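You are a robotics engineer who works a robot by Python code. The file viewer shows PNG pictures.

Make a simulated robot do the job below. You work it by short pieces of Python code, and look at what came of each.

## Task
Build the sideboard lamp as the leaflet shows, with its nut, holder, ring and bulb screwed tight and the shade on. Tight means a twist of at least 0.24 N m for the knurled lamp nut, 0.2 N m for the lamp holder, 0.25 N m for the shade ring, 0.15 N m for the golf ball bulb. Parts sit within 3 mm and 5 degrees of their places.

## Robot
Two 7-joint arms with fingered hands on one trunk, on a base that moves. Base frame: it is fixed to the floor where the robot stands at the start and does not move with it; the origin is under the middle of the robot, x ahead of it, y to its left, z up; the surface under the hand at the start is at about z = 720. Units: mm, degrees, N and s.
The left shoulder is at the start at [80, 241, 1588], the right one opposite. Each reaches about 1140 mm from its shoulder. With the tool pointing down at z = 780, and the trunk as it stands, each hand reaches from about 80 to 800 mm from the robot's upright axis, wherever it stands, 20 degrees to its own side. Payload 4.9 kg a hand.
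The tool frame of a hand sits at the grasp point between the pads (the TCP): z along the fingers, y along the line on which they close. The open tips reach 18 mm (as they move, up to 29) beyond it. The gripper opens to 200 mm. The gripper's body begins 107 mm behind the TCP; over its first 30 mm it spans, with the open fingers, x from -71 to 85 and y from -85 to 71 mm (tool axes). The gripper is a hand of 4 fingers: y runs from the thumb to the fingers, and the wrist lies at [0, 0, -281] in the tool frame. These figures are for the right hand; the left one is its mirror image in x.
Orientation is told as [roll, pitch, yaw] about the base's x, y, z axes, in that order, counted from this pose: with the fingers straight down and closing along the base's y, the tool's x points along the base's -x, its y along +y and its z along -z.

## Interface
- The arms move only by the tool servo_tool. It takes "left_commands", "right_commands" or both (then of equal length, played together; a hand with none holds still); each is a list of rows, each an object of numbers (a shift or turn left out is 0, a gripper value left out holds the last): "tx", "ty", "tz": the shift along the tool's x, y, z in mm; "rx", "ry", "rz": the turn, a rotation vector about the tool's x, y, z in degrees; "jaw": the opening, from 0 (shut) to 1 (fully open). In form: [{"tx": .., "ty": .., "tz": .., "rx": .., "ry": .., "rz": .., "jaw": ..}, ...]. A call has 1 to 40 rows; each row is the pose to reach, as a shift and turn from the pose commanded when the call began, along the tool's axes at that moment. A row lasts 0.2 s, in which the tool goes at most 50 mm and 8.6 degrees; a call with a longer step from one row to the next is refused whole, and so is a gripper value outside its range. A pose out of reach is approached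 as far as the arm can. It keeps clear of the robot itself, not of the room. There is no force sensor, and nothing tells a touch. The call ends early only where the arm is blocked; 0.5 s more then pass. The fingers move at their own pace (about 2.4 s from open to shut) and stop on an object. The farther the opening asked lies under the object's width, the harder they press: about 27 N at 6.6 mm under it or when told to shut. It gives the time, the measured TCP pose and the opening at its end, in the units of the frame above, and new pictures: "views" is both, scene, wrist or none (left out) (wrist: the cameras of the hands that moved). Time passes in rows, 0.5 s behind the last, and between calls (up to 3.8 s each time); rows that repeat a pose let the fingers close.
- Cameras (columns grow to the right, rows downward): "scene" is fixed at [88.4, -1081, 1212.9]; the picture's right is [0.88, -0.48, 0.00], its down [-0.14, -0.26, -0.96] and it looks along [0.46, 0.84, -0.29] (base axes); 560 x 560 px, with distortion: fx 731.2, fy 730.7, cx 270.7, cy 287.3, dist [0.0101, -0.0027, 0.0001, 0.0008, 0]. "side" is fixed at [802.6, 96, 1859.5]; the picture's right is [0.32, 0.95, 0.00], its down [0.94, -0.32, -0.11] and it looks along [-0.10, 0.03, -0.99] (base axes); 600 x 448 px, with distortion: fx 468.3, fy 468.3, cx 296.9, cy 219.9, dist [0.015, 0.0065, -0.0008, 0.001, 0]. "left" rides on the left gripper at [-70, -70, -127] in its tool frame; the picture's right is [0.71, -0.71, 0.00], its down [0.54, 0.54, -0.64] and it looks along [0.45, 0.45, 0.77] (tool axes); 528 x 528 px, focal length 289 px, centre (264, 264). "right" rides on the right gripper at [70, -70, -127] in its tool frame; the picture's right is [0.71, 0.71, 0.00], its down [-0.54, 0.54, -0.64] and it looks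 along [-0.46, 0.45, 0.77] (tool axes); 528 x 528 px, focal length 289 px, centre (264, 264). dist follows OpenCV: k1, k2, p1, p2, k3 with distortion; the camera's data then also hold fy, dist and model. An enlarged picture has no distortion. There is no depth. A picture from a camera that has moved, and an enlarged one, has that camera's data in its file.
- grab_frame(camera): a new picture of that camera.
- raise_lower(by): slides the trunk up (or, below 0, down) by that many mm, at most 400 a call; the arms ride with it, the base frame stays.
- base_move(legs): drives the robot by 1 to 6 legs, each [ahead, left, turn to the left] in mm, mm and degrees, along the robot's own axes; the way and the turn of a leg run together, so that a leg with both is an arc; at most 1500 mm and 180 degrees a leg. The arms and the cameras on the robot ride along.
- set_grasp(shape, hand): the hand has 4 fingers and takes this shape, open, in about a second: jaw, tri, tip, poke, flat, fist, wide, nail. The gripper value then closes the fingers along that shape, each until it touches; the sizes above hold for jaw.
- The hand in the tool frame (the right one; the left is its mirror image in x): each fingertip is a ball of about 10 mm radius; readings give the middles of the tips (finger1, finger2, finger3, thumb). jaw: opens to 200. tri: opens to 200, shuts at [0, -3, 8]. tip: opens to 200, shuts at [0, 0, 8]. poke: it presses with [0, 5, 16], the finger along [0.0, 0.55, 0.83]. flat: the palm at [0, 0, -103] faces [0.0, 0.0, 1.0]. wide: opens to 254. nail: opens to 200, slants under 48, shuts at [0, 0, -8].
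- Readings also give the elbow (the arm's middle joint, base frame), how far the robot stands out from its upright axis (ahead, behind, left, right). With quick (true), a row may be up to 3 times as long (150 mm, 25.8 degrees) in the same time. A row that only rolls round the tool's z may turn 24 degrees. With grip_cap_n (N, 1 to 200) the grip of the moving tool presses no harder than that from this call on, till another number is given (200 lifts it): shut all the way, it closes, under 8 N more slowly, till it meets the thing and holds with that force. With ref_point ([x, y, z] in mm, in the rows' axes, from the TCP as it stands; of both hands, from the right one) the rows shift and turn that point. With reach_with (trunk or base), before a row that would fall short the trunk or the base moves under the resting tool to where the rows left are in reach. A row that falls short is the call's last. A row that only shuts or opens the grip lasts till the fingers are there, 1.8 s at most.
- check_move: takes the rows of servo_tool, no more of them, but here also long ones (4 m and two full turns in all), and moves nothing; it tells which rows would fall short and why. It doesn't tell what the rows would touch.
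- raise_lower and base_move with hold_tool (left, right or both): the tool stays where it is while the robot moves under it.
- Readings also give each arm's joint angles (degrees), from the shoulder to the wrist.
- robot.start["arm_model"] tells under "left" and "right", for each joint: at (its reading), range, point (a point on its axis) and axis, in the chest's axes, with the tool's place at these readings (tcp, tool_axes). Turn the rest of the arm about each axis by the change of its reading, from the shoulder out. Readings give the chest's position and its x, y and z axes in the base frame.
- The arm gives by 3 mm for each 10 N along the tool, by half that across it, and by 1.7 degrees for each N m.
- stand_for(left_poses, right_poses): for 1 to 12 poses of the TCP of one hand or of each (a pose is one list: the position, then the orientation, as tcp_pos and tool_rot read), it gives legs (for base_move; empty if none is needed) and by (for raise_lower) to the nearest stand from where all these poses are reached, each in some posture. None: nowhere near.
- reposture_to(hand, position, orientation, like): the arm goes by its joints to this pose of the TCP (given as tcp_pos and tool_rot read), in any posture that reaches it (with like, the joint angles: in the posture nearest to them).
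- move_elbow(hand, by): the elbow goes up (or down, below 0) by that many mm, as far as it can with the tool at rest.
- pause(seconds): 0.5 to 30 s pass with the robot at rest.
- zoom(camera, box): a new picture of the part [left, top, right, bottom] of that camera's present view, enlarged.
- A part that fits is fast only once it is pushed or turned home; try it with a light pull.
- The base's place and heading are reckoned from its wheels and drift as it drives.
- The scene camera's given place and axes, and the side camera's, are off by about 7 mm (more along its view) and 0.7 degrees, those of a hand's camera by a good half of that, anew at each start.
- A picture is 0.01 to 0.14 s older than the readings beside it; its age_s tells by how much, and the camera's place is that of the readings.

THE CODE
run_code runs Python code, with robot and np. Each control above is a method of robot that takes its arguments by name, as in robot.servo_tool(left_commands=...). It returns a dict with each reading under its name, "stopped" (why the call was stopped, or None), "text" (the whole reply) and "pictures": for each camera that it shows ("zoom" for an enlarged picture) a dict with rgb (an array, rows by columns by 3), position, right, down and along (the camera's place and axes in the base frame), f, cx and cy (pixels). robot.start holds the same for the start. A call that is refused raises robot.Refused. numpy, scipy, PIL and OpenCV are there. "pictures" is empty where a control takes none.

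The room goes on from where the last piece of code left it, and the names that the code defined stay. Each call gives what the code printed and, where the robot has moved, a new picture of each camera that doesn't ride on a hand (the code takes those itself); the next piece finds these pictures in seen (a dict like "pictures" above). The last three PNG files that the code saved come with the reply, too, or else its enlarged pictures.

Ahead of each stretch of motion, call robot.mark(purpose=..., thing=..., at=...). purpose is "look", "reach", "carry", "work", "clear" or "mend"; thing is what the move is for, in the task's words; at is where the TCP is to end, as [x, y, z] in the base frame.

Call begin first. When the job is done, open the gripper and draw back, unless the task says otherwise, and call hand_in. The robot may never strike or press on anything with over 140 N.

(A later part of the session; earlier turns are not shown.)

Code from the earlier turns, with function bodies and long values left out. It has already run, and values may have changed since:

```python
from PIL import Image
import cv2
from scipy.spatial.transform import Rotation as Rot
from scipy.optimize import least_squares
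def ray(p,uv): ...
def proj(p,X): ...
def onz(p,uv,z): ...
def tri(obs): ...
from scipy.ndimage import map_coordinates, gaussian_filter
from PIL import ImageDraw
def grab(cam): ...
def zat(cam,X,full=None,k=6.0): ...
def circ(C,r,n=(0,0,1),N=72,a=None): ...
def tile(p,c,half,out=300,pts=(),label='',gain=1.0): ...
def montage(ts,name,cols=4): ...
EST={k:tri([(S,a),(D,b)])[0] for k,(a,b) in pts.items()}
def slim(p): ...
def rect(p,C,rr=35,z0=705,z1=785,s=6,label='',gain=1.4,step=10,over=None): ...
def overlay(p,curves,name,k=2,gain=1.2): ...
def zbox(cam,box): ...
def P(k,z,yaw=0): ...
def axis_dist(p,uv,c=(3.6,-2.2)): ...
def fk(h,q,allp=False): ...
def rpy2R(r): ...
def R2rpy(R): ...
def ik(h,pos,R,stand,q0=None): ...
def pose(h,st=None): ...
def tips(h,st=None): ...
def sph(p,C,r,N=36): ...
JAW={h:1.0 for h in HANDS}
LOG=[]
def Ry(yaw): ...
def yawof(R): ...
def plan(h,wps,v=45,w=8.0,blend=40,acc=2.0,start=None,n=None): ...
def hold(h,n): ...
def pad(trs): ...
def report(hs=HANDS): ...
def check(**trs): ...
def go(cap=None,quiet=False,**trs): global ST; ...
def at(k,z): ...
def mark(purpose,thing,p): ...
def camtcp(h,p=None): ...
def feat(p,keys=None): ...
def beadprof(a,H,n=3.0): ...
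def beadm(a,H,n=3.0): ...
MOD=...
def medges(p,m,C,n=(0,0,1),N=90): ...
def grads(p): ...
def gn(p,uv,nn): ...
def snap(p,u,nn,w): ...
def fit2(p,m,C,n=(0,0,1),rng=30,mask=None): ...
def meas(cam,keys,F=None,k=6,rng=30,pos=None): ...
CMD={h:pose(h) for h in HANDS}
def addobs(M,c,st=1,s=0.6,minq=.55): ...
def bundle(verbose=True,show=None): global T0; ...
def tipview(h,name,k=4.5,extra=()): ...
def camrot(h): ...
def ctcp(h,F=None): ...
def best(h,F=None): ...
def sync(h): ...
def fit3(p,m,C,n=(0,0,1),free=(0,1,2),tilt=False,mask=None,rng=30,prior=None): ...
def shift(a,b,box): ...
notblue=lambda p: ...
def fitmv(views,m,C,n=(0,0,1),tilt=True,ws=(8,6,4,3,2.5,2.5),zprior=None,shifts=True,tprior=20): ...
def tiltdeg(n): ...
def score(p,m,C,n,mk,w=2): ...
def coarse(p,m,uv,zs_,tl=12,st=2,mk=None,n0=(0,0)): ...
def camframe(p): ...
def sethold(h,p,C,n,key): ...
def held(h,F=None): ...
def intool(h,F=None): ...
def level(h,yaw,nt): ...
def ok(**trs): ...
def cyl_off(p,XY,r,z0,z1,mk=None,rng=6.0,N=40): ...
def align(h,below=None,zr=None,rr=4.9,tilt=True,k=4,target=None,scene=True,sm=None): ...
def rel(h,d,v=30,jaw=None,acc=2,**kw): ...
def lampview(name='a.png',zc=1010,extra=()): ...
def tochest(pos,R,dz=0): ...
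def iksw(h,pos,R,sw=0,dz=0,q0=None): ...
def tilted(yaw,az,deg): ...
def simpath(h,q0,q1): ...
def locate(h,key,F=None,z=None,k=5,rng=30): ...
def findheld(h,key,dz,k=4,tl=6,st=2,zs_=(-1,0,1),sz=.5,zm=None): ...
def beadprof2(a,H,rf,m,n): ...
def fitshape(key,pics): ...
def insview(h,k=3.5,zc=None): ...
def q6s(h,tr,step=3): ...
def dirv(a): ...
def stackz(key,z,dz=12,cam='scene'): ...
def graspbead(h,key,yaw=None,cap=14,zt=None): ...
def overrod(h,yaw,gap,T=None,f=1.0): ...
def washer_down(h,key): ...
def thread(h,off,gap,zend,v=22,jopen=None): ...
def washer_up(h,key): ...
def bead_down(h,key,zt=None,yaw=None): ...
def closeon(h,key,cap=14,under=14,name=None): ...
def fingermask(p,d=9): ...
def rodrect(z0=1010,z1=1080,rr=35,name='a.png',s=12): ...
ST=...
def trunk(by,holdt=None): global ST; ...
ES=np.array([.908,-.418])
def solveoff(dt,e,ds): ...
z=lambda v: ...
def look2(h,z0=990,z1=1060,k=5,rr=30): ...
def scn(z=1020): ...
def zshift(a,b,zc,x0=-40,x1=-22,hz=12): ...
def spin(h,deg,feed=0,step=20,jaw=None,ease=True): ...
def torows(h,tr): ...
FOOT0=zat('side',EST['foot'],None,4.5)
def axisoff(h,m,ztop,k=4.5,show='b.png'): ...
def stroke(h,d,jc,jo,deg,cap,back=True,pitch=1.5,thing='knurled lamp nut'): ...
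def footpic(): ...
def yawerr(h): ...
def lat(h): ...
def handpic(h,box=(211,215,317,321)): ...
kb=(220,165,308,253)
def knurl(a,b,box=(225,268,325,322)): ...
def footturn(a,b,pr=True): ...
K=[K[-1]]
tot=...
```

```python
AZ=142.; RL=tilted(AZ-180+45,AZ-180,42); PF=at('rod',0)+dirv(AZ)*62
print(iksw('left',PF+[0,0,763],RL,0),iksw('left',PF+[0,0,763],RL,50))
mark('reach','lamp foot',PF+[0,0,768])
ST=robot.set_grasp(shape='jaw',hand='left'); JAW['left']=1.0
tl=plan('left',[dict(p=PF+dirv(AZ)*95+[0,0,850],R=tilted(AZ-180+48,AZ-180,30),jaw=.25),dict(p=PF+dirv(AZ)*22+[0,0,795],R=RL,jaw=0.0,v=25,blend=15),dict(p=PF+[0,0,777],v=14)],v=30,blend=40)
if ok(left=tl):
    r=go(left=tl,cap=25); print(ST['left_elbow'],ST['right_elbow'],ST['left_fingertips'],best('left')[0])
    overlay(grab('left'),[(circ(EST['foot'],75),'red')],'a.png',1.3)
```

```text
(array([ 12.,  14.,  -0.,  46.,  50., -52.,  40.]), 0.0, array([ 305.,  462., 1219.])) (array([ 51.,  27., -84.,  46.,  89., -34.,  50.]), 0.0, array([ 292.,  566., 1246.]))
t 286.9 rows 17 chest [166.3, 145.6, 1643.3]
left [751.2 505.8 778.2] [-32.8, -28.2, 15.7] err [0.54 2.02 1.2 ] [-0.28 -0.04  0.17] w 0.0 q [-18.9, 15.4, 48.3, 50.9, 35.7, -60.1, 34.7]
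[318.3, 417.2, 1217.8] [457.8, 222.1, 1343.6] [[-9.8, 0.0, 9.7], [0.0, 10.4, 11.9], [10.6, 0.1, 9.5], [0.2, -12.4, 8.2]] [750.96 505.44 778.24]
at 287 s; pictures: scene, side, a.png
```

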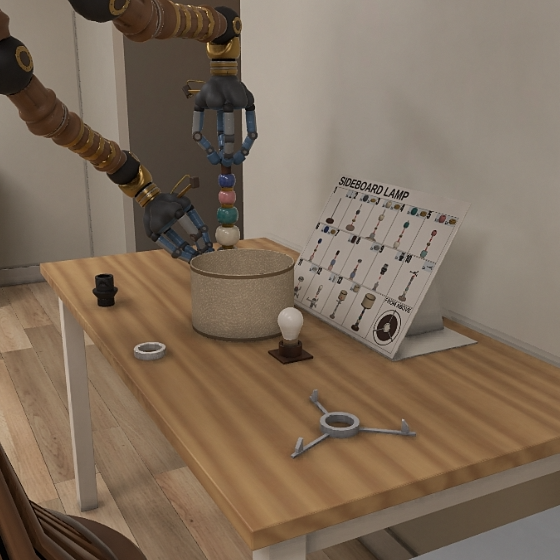

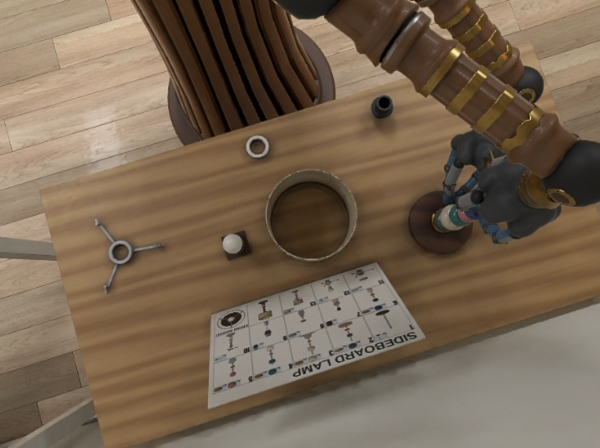

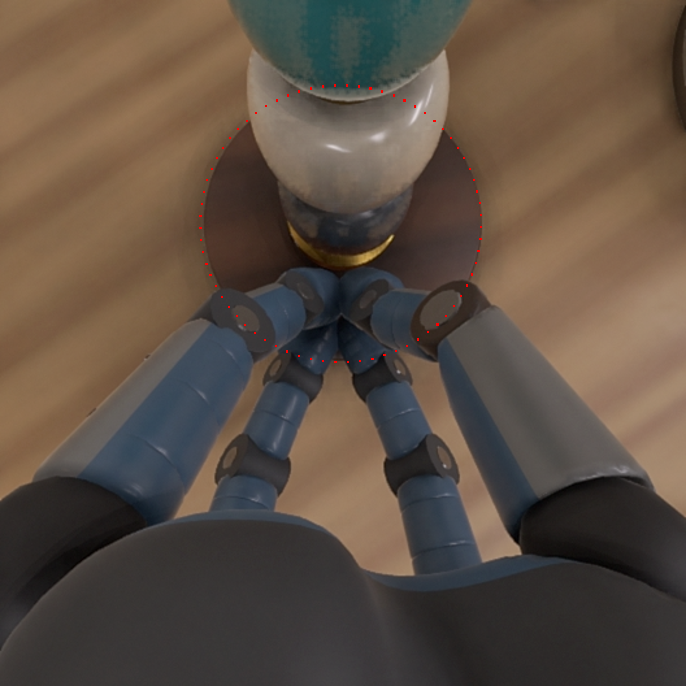

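```python
p0,R0=CMD['left']; u_=-dirv(AZ)
tl=[(p0+u_*a+[0,-1,-z_],R0,0) for a,z_ in ((.5,4),(1,8),(1.5,11),(2,13.5),(2.5,15))]
mark('work','lamp foot',tl[-1][0]); r=go(left=tl); print(best('left')[0]-CMD['left'][0],ST['left_fingertips'])
FOOT1=footpic(); footturn(FOOT0,FOOT1); print(yawerr('right'))
overlay(FOOT1,[],'b.png',1.2,1.6)
```

```text
t 288.1 rows 5 chest [166.1, 145.2, 1642.2]
left [750.8 504.7 765.7] [-32.7, -28.4, 15.7] err [-1.83  3.46  3.7 ] [-0.14 -0.21  0.22] w 0.0 q [-16.8, 17.0, 48.4, 46.6, 35.2, -58.4, 31.8]
[-0.72  2.79  3.51] [[-7.4, -0.7, 8.8], [0.0, 8.8, 10.7], [8.6, -0.3, 9.1], [-0.5, -11.0, 10.0]]
   foot turned -7.25 deg (q 0.95), moved [-0.77  0.73]
(-0.2, -0.07)
at 288 s; pictures: scene, side, b.png
```

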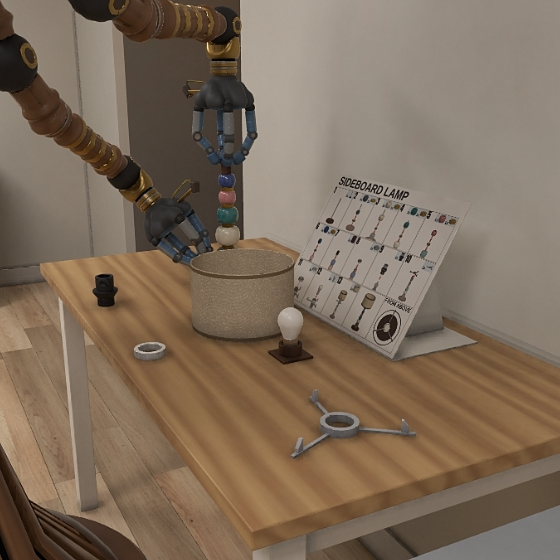

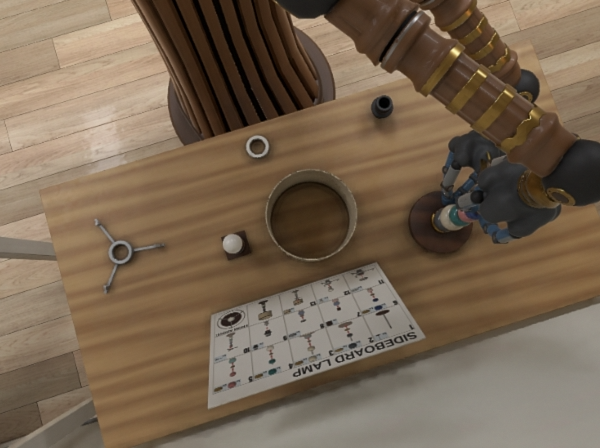

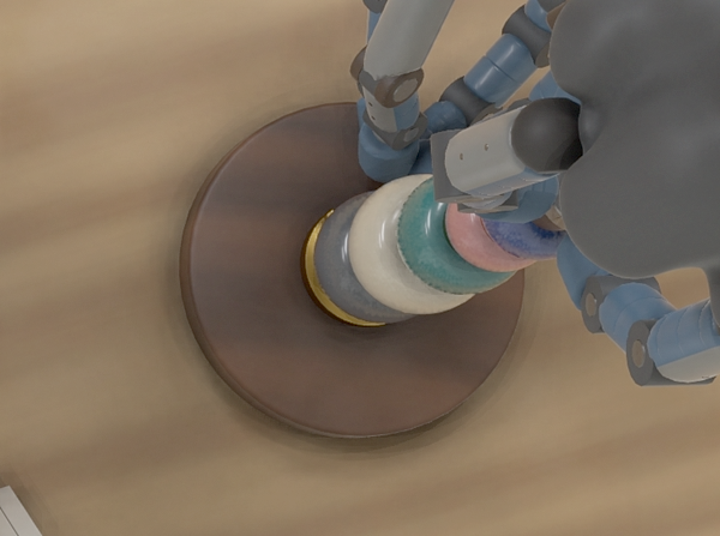

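```python
p0,R0=CMD['left']; go(left=[(p0+[0,0,-1.7],R0,0),(p0+[0,0,-3.4],R0,0)],quiet=True); print(best('left')[0]-CMD['left'][0])
mark('work','knurled lamp nut',CMD['right'][0])
K=[handpic('right',kb)]; FOOT1=footpic()
for i in range(4):
    go(right=spin('right',15,0.03,step=5,ease=False),quiet=True); tot+=15; K.append(handpic('right',kb)); kn=knurl(K[-2],K[-1],(235,275,295,326))
    print(tot,yawerr('right'),lat('right'),kn,ST['right_joint angles'][6]); ft=footturn(FOOT1,footpic())
    if abs(ft)>2 or abs(kn[0])>12 or kn[1]<.5 or np.mean(yawerr('right'))>.75: break
montage([tile(p,(270,300),110,280,[],'',1.3) for p in K],'a.png',5)
```

```text
[-0.8   3.75  6.16]
227 (0.1, 0.12) (-4.55, 21.4) (-23.1, 0.71) 63.7
   foot turned -0.25 deg (q 0.99), moved [ 0.13 -0.17]
at 290 s; pictures: scene, side, a.png
```

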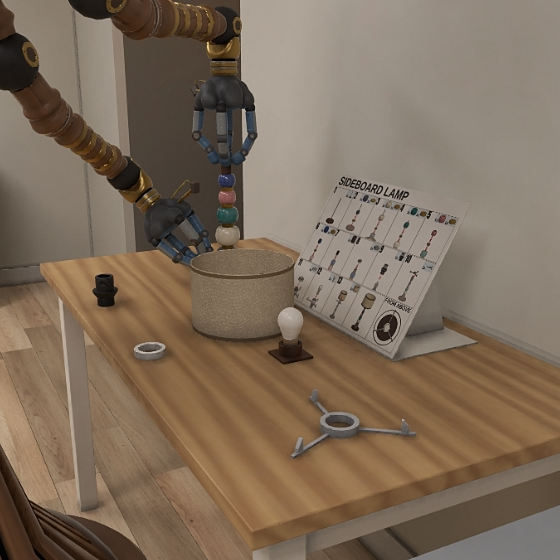

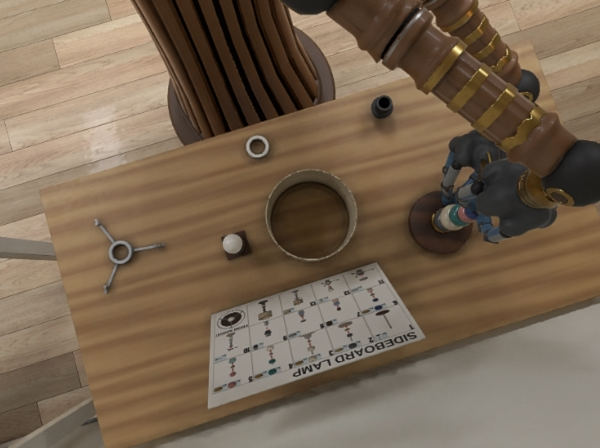

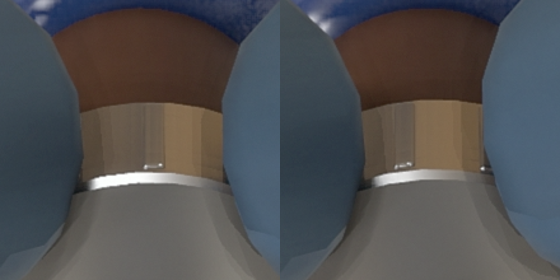

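```python
p0,R0=CMD['right']; go(right=[(p0,R0,0.0)],cap=27,quiet=True); print(lat('right'))
K=[handpic('right',kb)]
for i in range(3):
    go(right=spin('right',14,0.03,step=4.7,ease=False),quiet=True); tot+=14; K.append(handpic('right',kb))
    print(tot,yawerr('right'),lat('right'),ST['right_joint angles'][6],ST['right_grip_width']); ft=footturn(FOOT1,footpic())
    if abs(ft)>2 or np.mean(yawerr('right'))>1.2: break
montage([tile(p,(270,300),110,350,[],'',1.3) for p in K],'a.png',5)
```

```text
(-3.19, 21.1)
241 (0.5, 0.43) (-2.57, 21.2) 76.1 29.9
   foot turned 0.00 deg (q 0.98), moved [-0.04  0.04]
255 (0.9, 0.84) (-4.05, 21.1) 88.9 29.9
   foot turned 0.00 deg (q 0.98), moved [0.04 0.08]
269 (1.3, 1.43) (-10.26, 21.6) 101.9 29.9
   foot turned 0.00 deg (q 0.98), moved [ 0.13 -0.01]
at 294 s; pictures: scene, side, a.png
```

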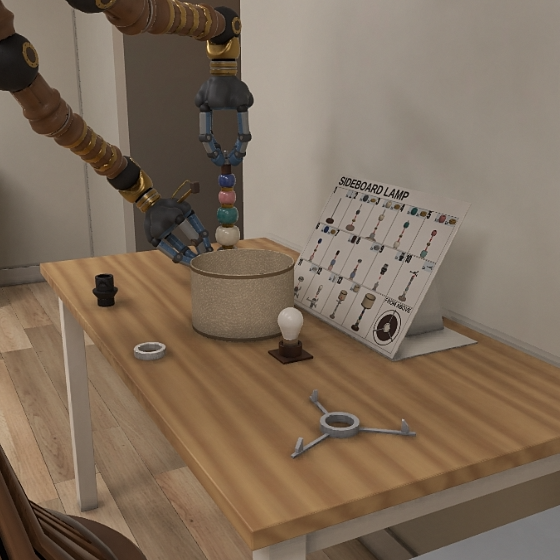

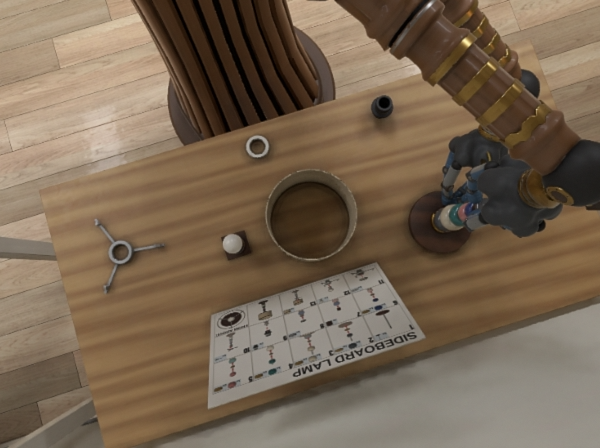

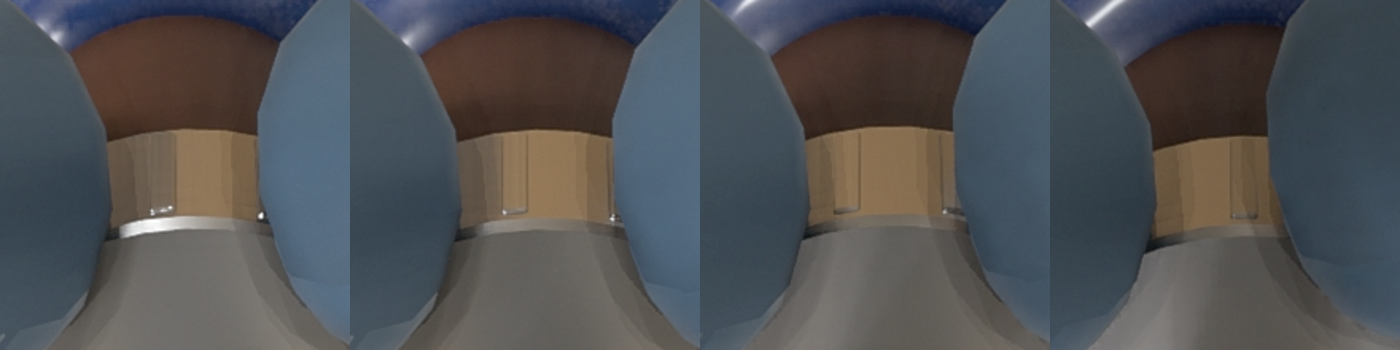

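```python
def campics(h):
    F=grab(h); return F
def springback(a,b):
    """turn of the hand about the vertical between two hand-camera pictures, from far features"""
    A=cv2.cvtColor(a['rgb'],cv2.COLOR_RGB2GRAY);Bq=cv2.cvtColor(b['rgb'],cv2.COLOR_RGB2GRAY)
    mk=np.zeros_like(A); mk[5:150,5:-5]=255
    p=cv2.goodFeaturesToTrack(cv2.GaussianBlur(A,(0,0),1),200,.02,6,mask=mk); q,st,_=cv2.calcOpticalFlowPyrLK(A,Bq,p,None,winSize=(21,21)); p=p[st[:,0]==1,0];q=q[st[:,0]==1,0]
    X=np.array([onz(a,u,760) for u in p]); c=at('rod',0)
    def f(x): return (proj(a,(X-c)@Rot.from_euler('z',x[0],degrees=True).as_matrix()+c-[x[1],x[2],x[3]])-q).ravel()
    s=least_squares(lambda x:np.r_[f(x),x[1:]/3],np.zeros(4),loss='cauchy',f_scale=.3); return s.x.round(2),len(p),round(float(np.median(np.abs(f(s.x)))),2)
a=grab('right'); p0,R0=CMD['right']
mark('clear','knurled lamp nut',p0); go(right=[(p0,R0,.24)]); b=grab('right'); print(springback(a,b),yawerr('right'),lat('right'))
footturn(FOOT1,footpic()); rodrect(985,1030,25,'a.png',14); montage([overlay(a,[],None,1),overlay(b,[],None,1)],'b.png')
```

```text
t 295.8 rows 1 chest [164.3, 144.5, 1642.0]
right [ 799.   465.4 1016.9] [0.0, 0.0, -163.8] err [-0.57 -0.86 -1.59] [-0.4  -0.06  0.2 ] w 48.7 q [-54.6, 47.2, 54.2, 53.6, -36.7, -86.5, 103.0]
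(array([-1.12,  1.51, -2.5 , -1.44]), 61, 0.26) (0.2, 0.15) (-1.03, 33.1)
   foot turned 0.00 deg (q 0.98), moved [0.14 0.  ]
at 296 s; pictures: scene, side, a.png, b.png
```

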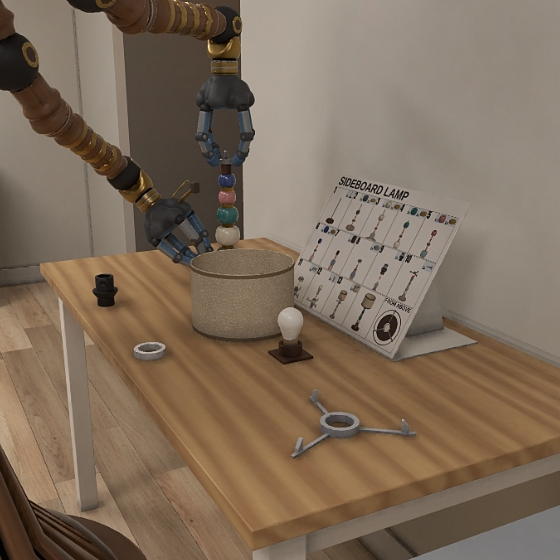

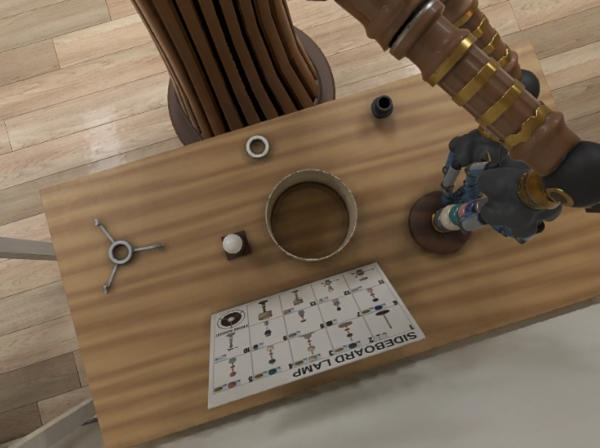

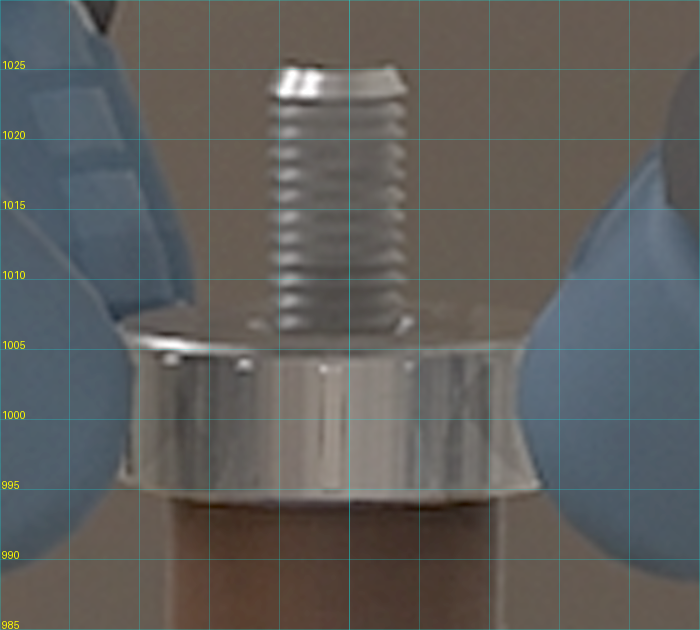

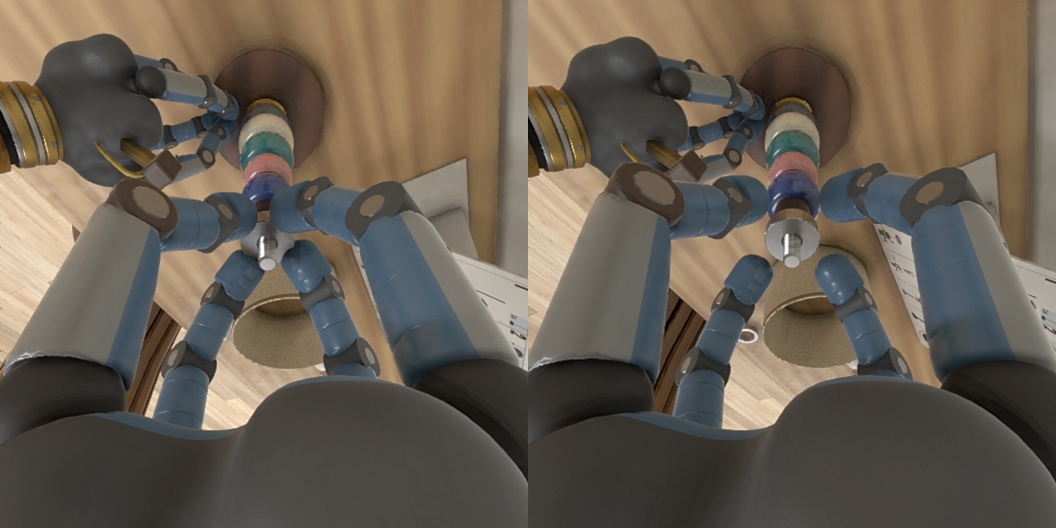

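```python
MOD['spider']=dict(prof=None,circ=[(29.5,0),(21.5,0)],H=14,R=30)
pd=zat('side',EST['spider'],None,3.6); ps=zat('scene',EST['spider'],None,4.2)
def toprect(p,C,z,rr=120,s=3.5,gain=1.3):
    n=int(2*rr*s); g=(np.arange(n)+.5)/s-rr; X=np.stack(np.broadcast_arrays(C[0]+g[:,None],C[1]+g[None,:],z),-1).reshape(-1,3)
    uv=proj(p,X).reshape(n,n,2).astype(np.float32); a=cv2.remap(p['rgb'],uv[...,0],uv[...,1],cv2.INTER_CUBIC); im=Image.fromarray((255*(a/255.)**(1/gain)).astype(np.uint8)); d=ImageDraw.Draw(im,'RGBA')
    for x in range(-(rr//20)*20,rr+1,20):
        d.line([((x+rr)*s,0),((x+rr)*s,n)],fill=(0,255,255,60));d.line([(0,(x+rr)*s),(n,(x+rr)*s)],fill=(0,255,255,60))
    return im   # rows: +x, columns: +y
for ro,ri in ((29,21),(29.5,21.5),(30,21.5),(30,22),(29,22)):
    m=dict(prof=None,circ=[(ro,0),(ri,0)],H=14,R=30); a=fit2(pd,m,at('spider',731),rng=20); b=fit2(ps,m,at('spider',731),rng=25); print(ro,ri,round(a[2],2),round(b[2],2),tri([(pd,a[0]),(ps,b[0])]))
EST['spider']=tri([(pd,a[0]),(ps,b[0])])[0]
toprect(pd,EST['spider'],721).save('a.png'); rect(zat('scene',EST['spider'],None,6),EST['spider'],45,700,750,9,step=5).save('b.png')
```

```text
29 21 0.88 0.56 (array([ 616.87, -295.41,  729.27]), [0.5, 0.5])
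29.5 21.5 0.33 0.47 (array([ 616.49, -295.16,  729.33]), [0.9, 0.9])
30 21.5 0.54 0.54 (array([ 618.37, -295.43,  729.74]), [0.8, 0.8])
30 22 0.67 0.44 (array([ 623.53, -287.81,  723.97]), [3.2, 3.2])
29 22 0.44 0.54 (array([ 617.66, -295.85,  729.7 ]), [0.3, 0.3])
at 296 s; pictures: a.png, b.png
```

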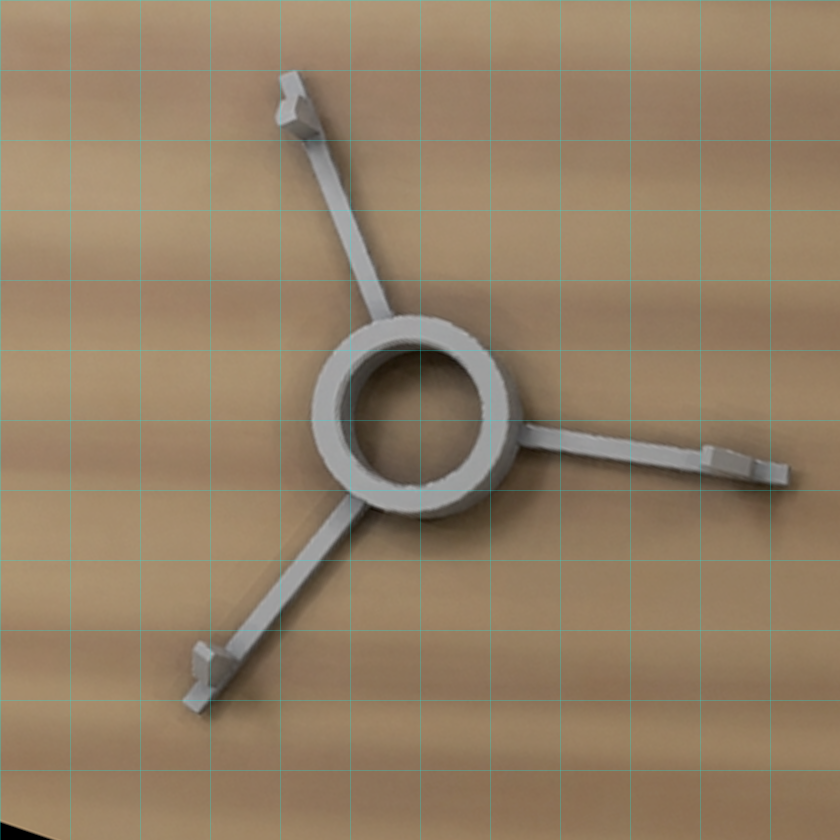

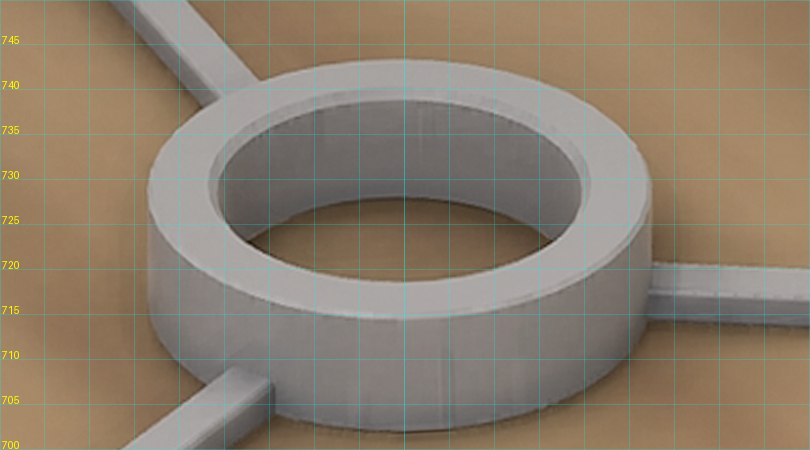

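```python
EST['spider']=np.array([616.9,-295.4,729.0]); MOD['spider']=dict(prof=[(27.6,0),(28,-.4),(28,-12)],circ=[(27.6,0),(20.3,-1)],H=12,R=28)
MOD['holder']=dict(prof=None,circ=[(19,0),(13.6,-1.5),(27,-30)],H=64,R=27)
mark('clear','lamp nut and foot',CMD['right'][0]+[0,0,100]); trunk(100)
p0,R0=CMD['left']
tl=plan('left',[dict(p=p0+dirv(150)*70,R=tilted(8,-38,30),jaw=.1),dict(p=at('holder',865)+[25,10,0],yaw=20,jaw=.28),dict(p=at('holder',835),v=22)],v=38,blend=35)
tr=plan('right',[dict(p=[745,250,1070],yaw=-140,jaw=.3),dict(p=[635,-250,870],yaw=-88,jaw=.36),dict(p=at('spider',795),yaw=-83.6,v=30)],v=49,blend=70)
if ok(left=tl,right=tr):
    mark('reach','lamp holder (left hand) and shade spider (right hand)',at('holder',779)); r=go(left=tl,right=tr); print(ST['left_elbow'],ST['right_elbow'])
    m,t=meas('left',['holder'],rng=30); m2,t2=meas('right',['spider'],rng=30); montage(t+t2,'a.png')
```

```text
trunk None 297.6 [166.0, 145.7, 1741.7]
left [752.5 503.7 857.5] [-32.8, -28.1, 15.7] err [-0.32  0.86 -0.29] [0.04 0.04 0.04] w 0.0 q [-15.6, 18.0, 48.5, 44.1, 34.7, -57.5, 30.2]
right [ 799.2  467.  1115.5] [0.0, -0.1, -163.8] err [-0.91  0.29  0.23] [ 0.06  0.06 -0.01] w 48.7 q [-55.0, 47.1, 54.5, 54.1, -36.8, -86.6, 102.9]
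t 302.9 rows 21 chest [163.7, 139.7, 1741.5]
left [486.1 423.2 834.1] [0.2, 0.0, 19.8] err [-0.68 -0.36 -0.9 ] [ 0.19  0.07 -0.2 ] w 55.6 q [-41.6, -14.5, 21.5, 82.9, 5.4, -69.4, 113.2]
right [ 614.4 -294.   791.4] [0.1, 0.0, -83.8] err [-2.5  1.4 -3.6] [ 0.01 -0.1  -0.2 ] w 72.5 q [-72.4, -37.2, 53.6, 64.7, 40.6, -48.1, 4.8]
[114.0, 440.0, 1298.4] [326.1, -322.3, 1370.4]
at 303 s; pictures: scene, side, a.png
```

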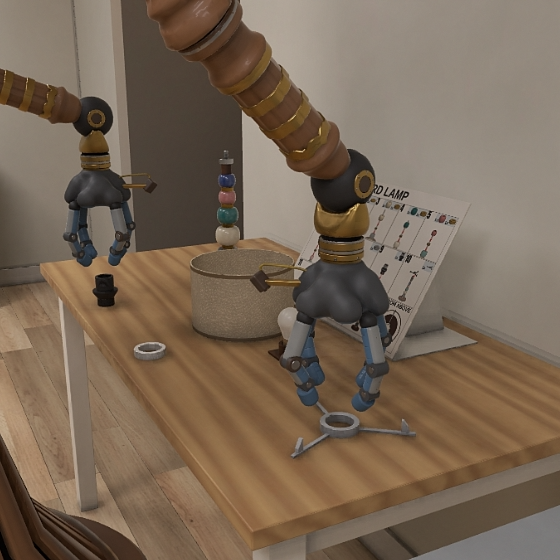

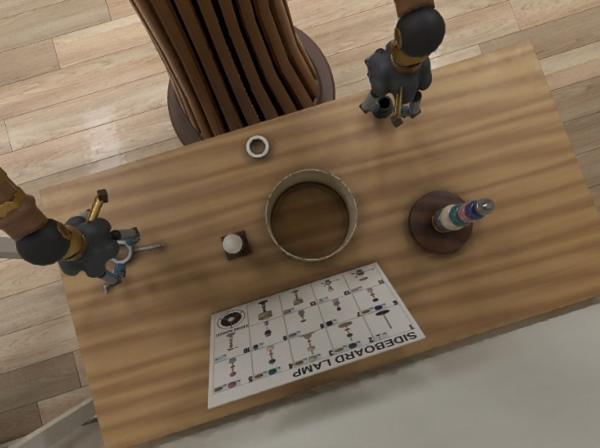

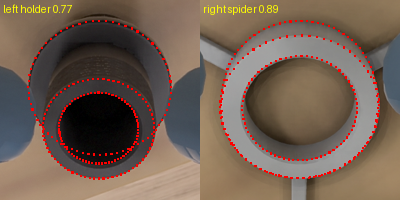

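```python
def lamppos():
    pf=footpic(); c=onz(pf,fit2(pf,MOD['foot'],EST['foot'],rng=10)[0],EST['foot'][2]); c0=onz(FOOT0,fit2(FOOT0,MOD['foot'],ROD0*[1,1,0]+[0,0,EST['foot'][2]],rng=10)[0],EST['foot'][2])
    o=cyl_off(scn(1010),ROD0,11.9,975,993)[0]; print('foot moved',(c-c0)[:2],'along ES %.2f'%np.dot((c-c0)[:2],ES),'sleeve in scene %.2f'%o); return (c-c0)[:2]
ROD0=EST['rod'].copy(); dl=lamppos(); EST['rod']=ROD0+np.r_[dl,0]
X,dL,q,o=locate('left','holder'); print(X,dL,q)
p0,R0=CMD['left']; tg=np.r_[p0[:2]+dL,779.5]
tl=plan('left',[dict(p=tg+[0,0,32],blend=10),dict(p=tg,v=18)],v=24)+[(tg,R0,.12)]*2
mark('reach','lamp holder',tg); go(left=tl,cap=16); print(ST['left_fingertips'])
MOD['holder']=dict(prof=None,circ=[(18.8,0),(13.6,-1.3),(27,-30)],H=64,R=27)
ts=findheld('left','holder',1.5,k=3.6,tl=2,st=1); montage(ts,'b.png')
```

```text
foot moved [-0.65  0.51] along ES -0.81 sleeve in scene -1.35
[485.76 423.92 780.27] [-0.37  0.5 ] 0.7972923559480257
t 305.5 rows 7 chest [164.0, 139.6, 1741.5]
left [483.9 424.2 778.5] [0.2, 0.0, 19.9] err [-2.51  0.14 -1.  ] [ 0.19  0.07 -0.1 ] w 31.3 q [-40.5, -10.4, 22.2, 70.6, 4.3, -61.0, 110.9]
[[-27.4, 0.9, 7.6], [0.5, 26.9, 7.8], [26.0, 0.7, 7.4], [0.0, -24.3, 8.9]]
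left holder top in tool [-0.97  0.81 -3.31] tilt [0.07 0.88] [0.8]
  scene shift mm [-0.22  1.12] 0.55
at 306 s; pictures: scene, side, b.png
```

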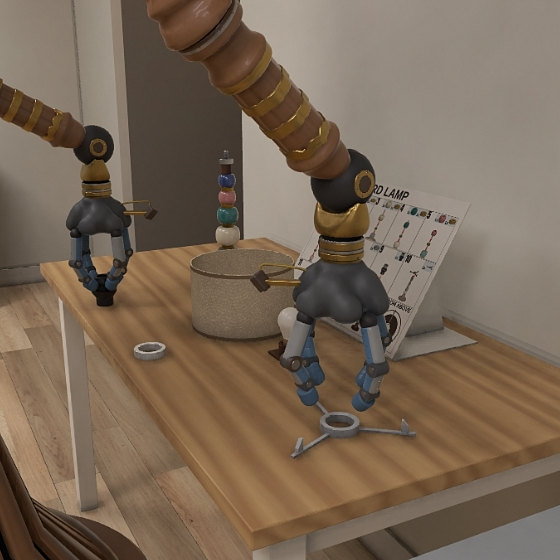

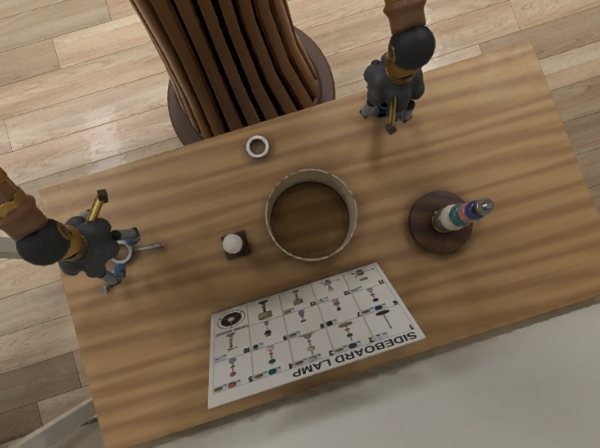

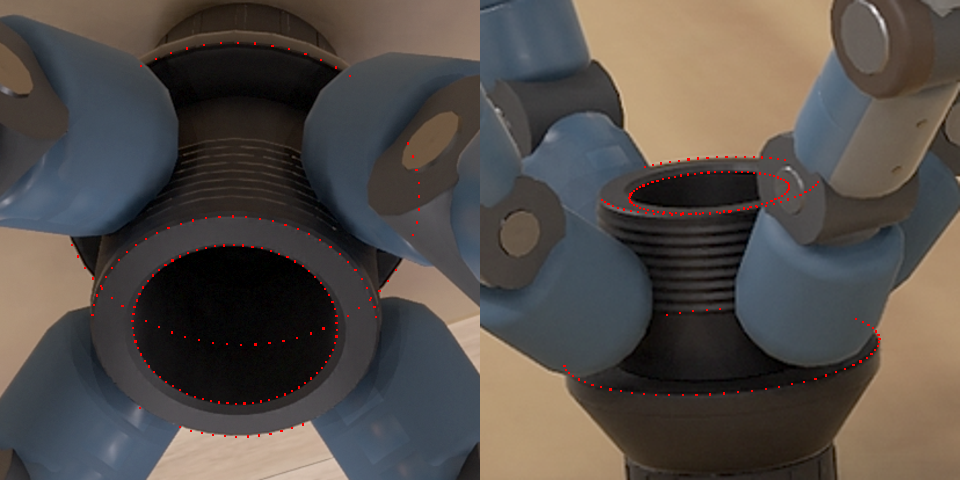

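```python
pg,Rg=overrod('left',20,10,f=0); p0,R0=CMD['left']; pg+=[.5,0,1]
tl=plan('left',[dict(p=p0+[6,0,80],v=28),dict(p=[680,452,pg[2]-4]),dict(p=pg,R=Rg,v=28)],v=42,blend=55,acc=2.5)
if ok(left=tl):
    mark('carry','lamp holder',pg); r=go(left=tl); print(ST['left_elbow'],ST['left_fingertips'])
    rodrect(1000,1105,40,'a.png',9); F=grab('left'); C,n=held('left',F); B=zat('left',C-n*40,F,3.2)
    overlay(B,[(circ(C,18.8,n),'red'),(circ(C-n*30,27,n),'red'),(circ(C-n*64,18,n),'cyan'),(circ(at('rod',996.2),16),'yellow')],'b.png',1.6,1.6)
```

```text
t 309.3 rows 17 chest [166.0, 139.5, 1742.1]
left [ 797.2  465.  1095. ] [0.2, 0.1, 19.9] err [-1.53 -0.03 -1.49] [ 0.15  0.16 -0.1 ] w 30.7 q [-29.3, 25.0, 30.0, 77.5, -12.4, -99.2, 94.1]
[393.7, 360.7, 1351.6] [[-26.4, 0.7, 7.8], [-0.6, 26.9, 8.5], [24.7, 0.3, 6.5], [0.0, -24.3, 8.9]]
at 309 s; pictures: scene, side, a.png, b.png
```

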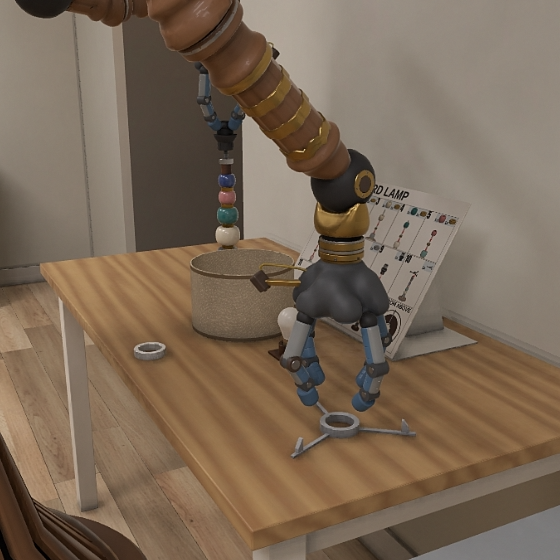

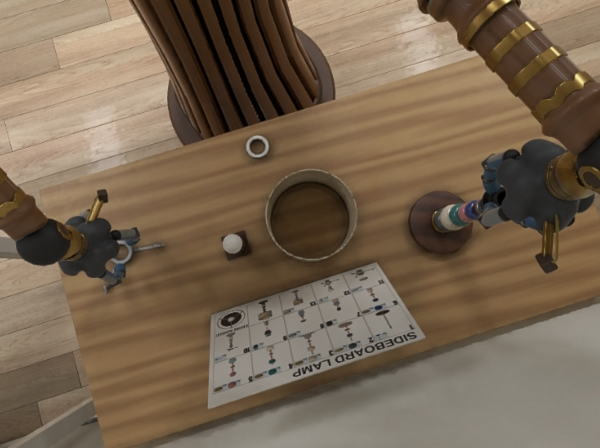

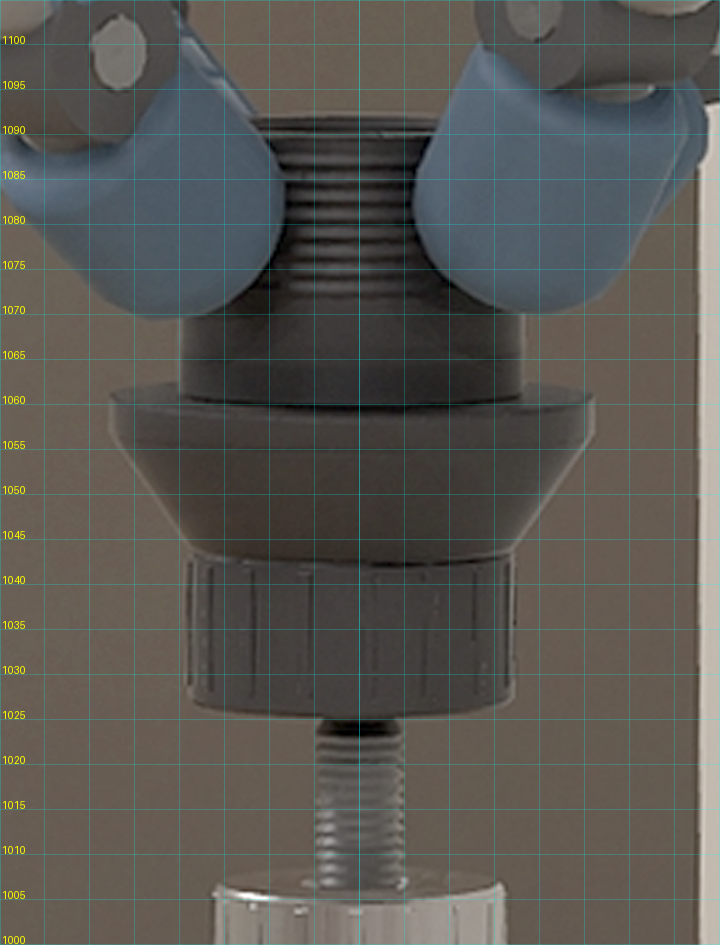

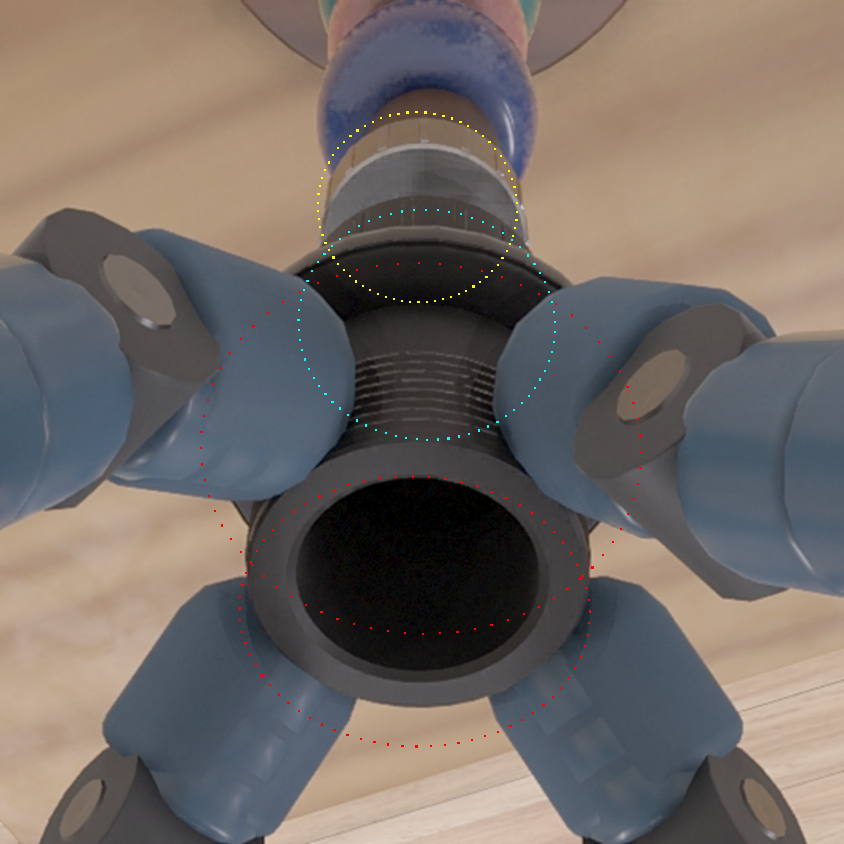

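```python
import inspect
from PIL import Image
Image.fromarray(grab('scene')['rgb']).save('a.png'); Image.fromarray(grab('side')['rgb']).save('b.png'); Image.fromarray(grab('left')['rgb']).save('c.png')
print(CMD, JAW); print({k:np.round(v,1) for k,v in EST.items()}); print(MOD.keys()); print(MOD['holder'])
```

```text
{'left': (array([ 798.73,  465.03, 1096.49]), array([[-0.94, -0.34,  0.  ],
       [-0.34,  0.94,  0.  ],
       [ 0.  ,  0.  , -1.  ]])), 'right': (array([ 616.9, -295.4,  795. ]), array([[-0.11,  0.99,  0.  ],
       [ 0.99,  0.11,  0.  ],
       [ 0.  ,  0.  , -1.  ]]))} {'left': 0.12, 'right': 0.36}
{'cream': array([538.8, -40.9, 758.5]), 'grey': array([ 758.9, -105.9,  758.8]), 'pink': array([ 768.9, -209.3,  746.7]), 'teal': array([ 793.2, -349.5,  753.6]), 'blue': array([ 978.1, -200.2,  746.7]), 'sleeve': array([ 855.1, -195.2,  740.7]), 'nut': array([ 847.2, -275.7,  727.5]), 'ring': array([474.8, 102.8, 729. ]), 'cap': array([516.4, 275.6, 729.6]), 'w1': array([523.4, 188.5, 725.6]), 'w2': array([ 442.6, -214.3,  725.6]), 'w3': array([621.7, 532.2, 725.6]), 'holder': array([486.8, 423.6, 780.3]), 'w4': array([499.2, 508.5, 725.6]), 'rod': array([ 798.9,  466.1, 1025.1]), 'foot': array([799.5, 465.6, 742.3]), 'bulb': array([689.4, -25.5, 783.7]), 'shade': array([691. , 165.3, 845.5]), 'spider': array([ 616.9, -295.4,  729. ])}
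dict_keys(['grey', 'cream', 'teal', 'pink', 'blue', 'w1', 'w2', 'w3', 'w4', 'cap', 'sleeve', 'nut', 'ring', 'holder', 'rod', 'foot', 'spider'])
{'prof': None, 'circ': [(18.8, 0), (13.6, -1.3), (27, -30)], 'H': 64, 'R': 27}
at 309 s; pictures: a.png, b.png, c.png
```

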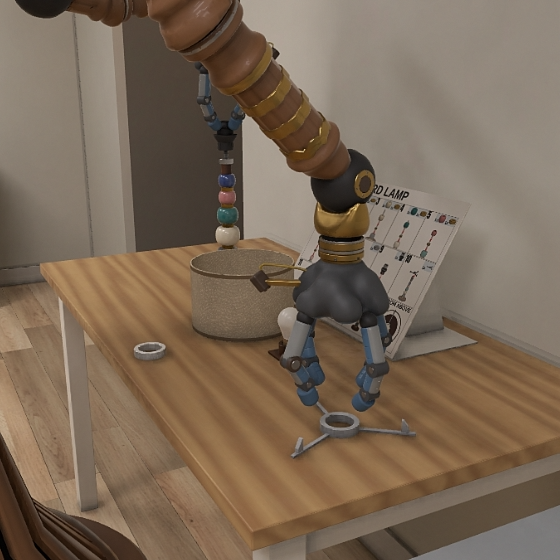

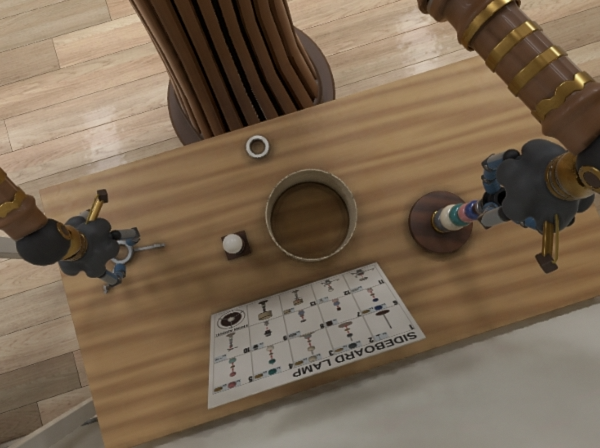

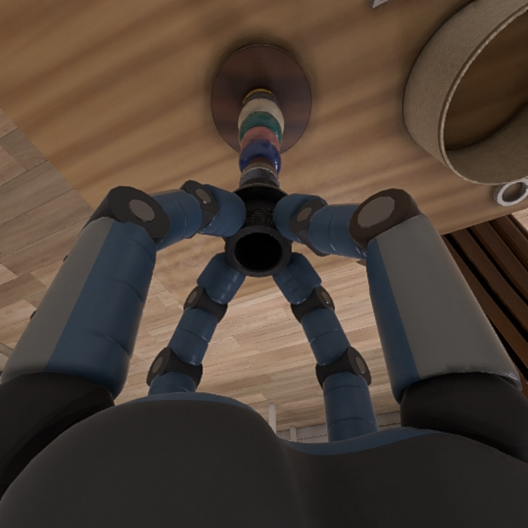

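```python
im=rodrect(995,1095,40,'a.png',9)
F=grab('left'); B=zat('left',at('rod',1055),F,4); im=tile(B,(264,264),264,800,[],'',1.8); im.save('b.png')
print(best('left'), ST['left_grip_width'], ST['left_fingertips'], ST['left_joint angles'])
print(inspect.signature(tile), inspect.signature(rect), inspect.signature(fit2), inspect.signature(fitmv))
```

```text
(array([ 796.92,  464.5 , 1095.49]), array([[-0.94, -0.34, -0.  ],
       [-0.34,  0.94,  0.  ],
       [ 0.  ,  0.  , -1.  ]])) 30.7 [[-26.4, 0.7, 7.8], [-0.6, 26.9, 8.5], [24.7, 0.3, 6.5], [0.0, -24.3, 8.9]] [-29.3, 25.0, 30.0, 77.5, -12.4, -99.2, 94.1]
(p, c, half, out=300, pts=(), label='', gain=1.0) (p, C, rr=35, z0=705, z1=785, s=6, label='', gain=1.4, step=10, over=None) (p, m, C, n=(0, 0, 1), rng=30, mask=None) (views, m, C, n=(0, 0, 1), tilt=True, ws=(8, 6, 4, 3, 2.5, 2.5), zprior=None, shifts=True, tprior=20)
at 309 s; pictures: a.png, b.png
```

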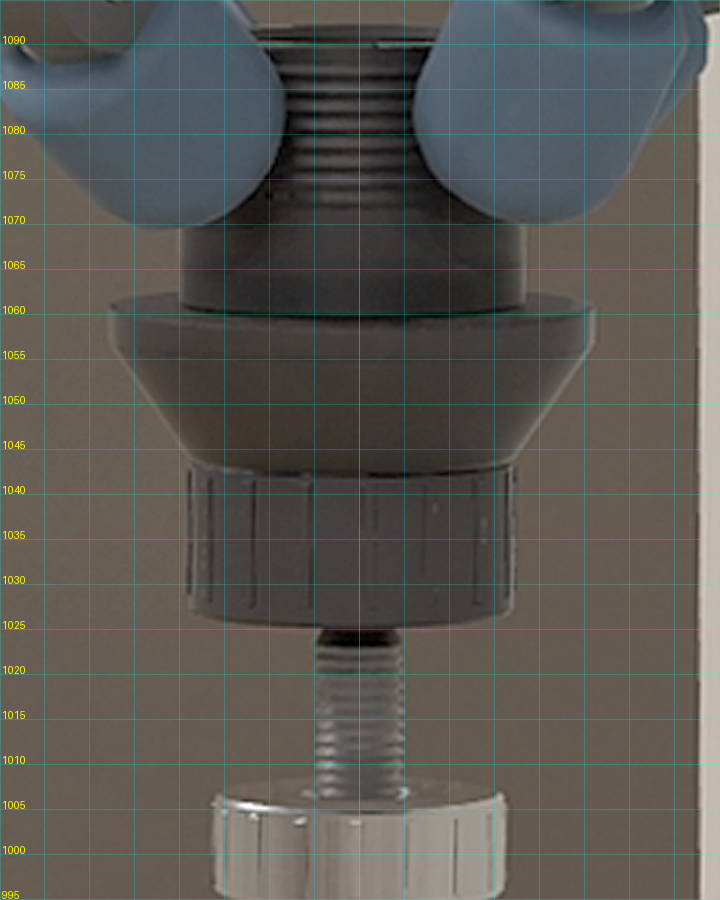

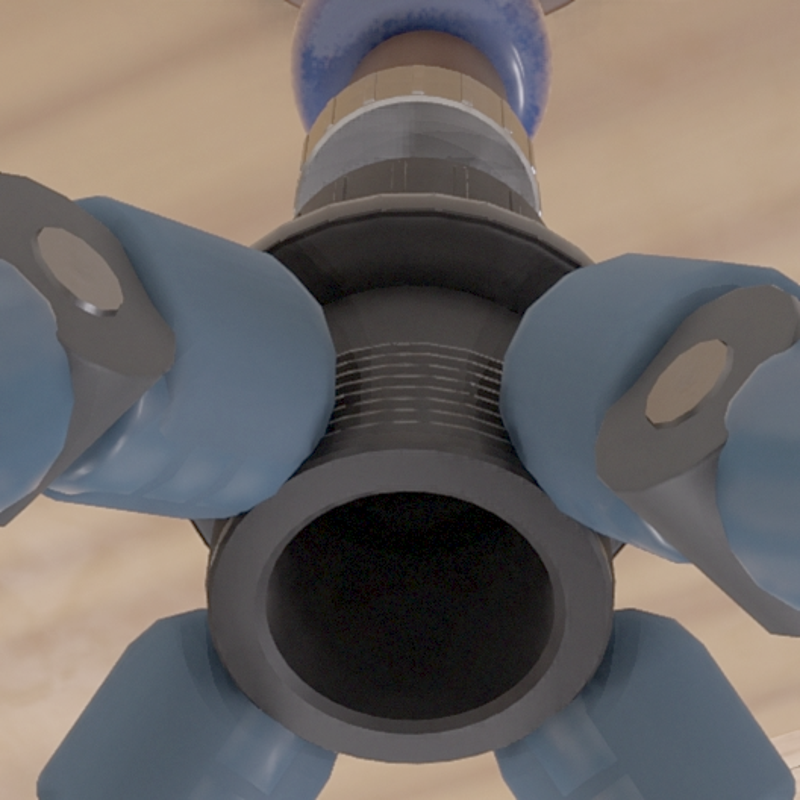

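```python
p0,R0=CMD['left']; j=JAW['left']; d=np.r_[0.85*np.array(ES),0]
tr=[(p0+d+[0,0,-z_],R0,j) for z_ in (0.8,3,6.5,10)]
mark('carry','lamp holder',tr[-1][0]); go(left=tr)
im=rodrect(995,1095,40,'a.png',9); print(best('left')[0]-CMD['left'][0])
```

```text
t 310.5 rows 4 chest [166.1, 139.6, 1742.1]
left [ 798.4  463.8 1085.6] [0.2, 0.0, 19.9] err [-1.11 -0.87 -0.89] [ 0.19  0.07 -0.1 ] w 30.7 q [-29.3, 24.8, 29.9, 76.2, -12.3, -97.7, 94.4]
[-1.38 -0.97 -1.49]
at 310 s; pictures: scene, side, a.png
```

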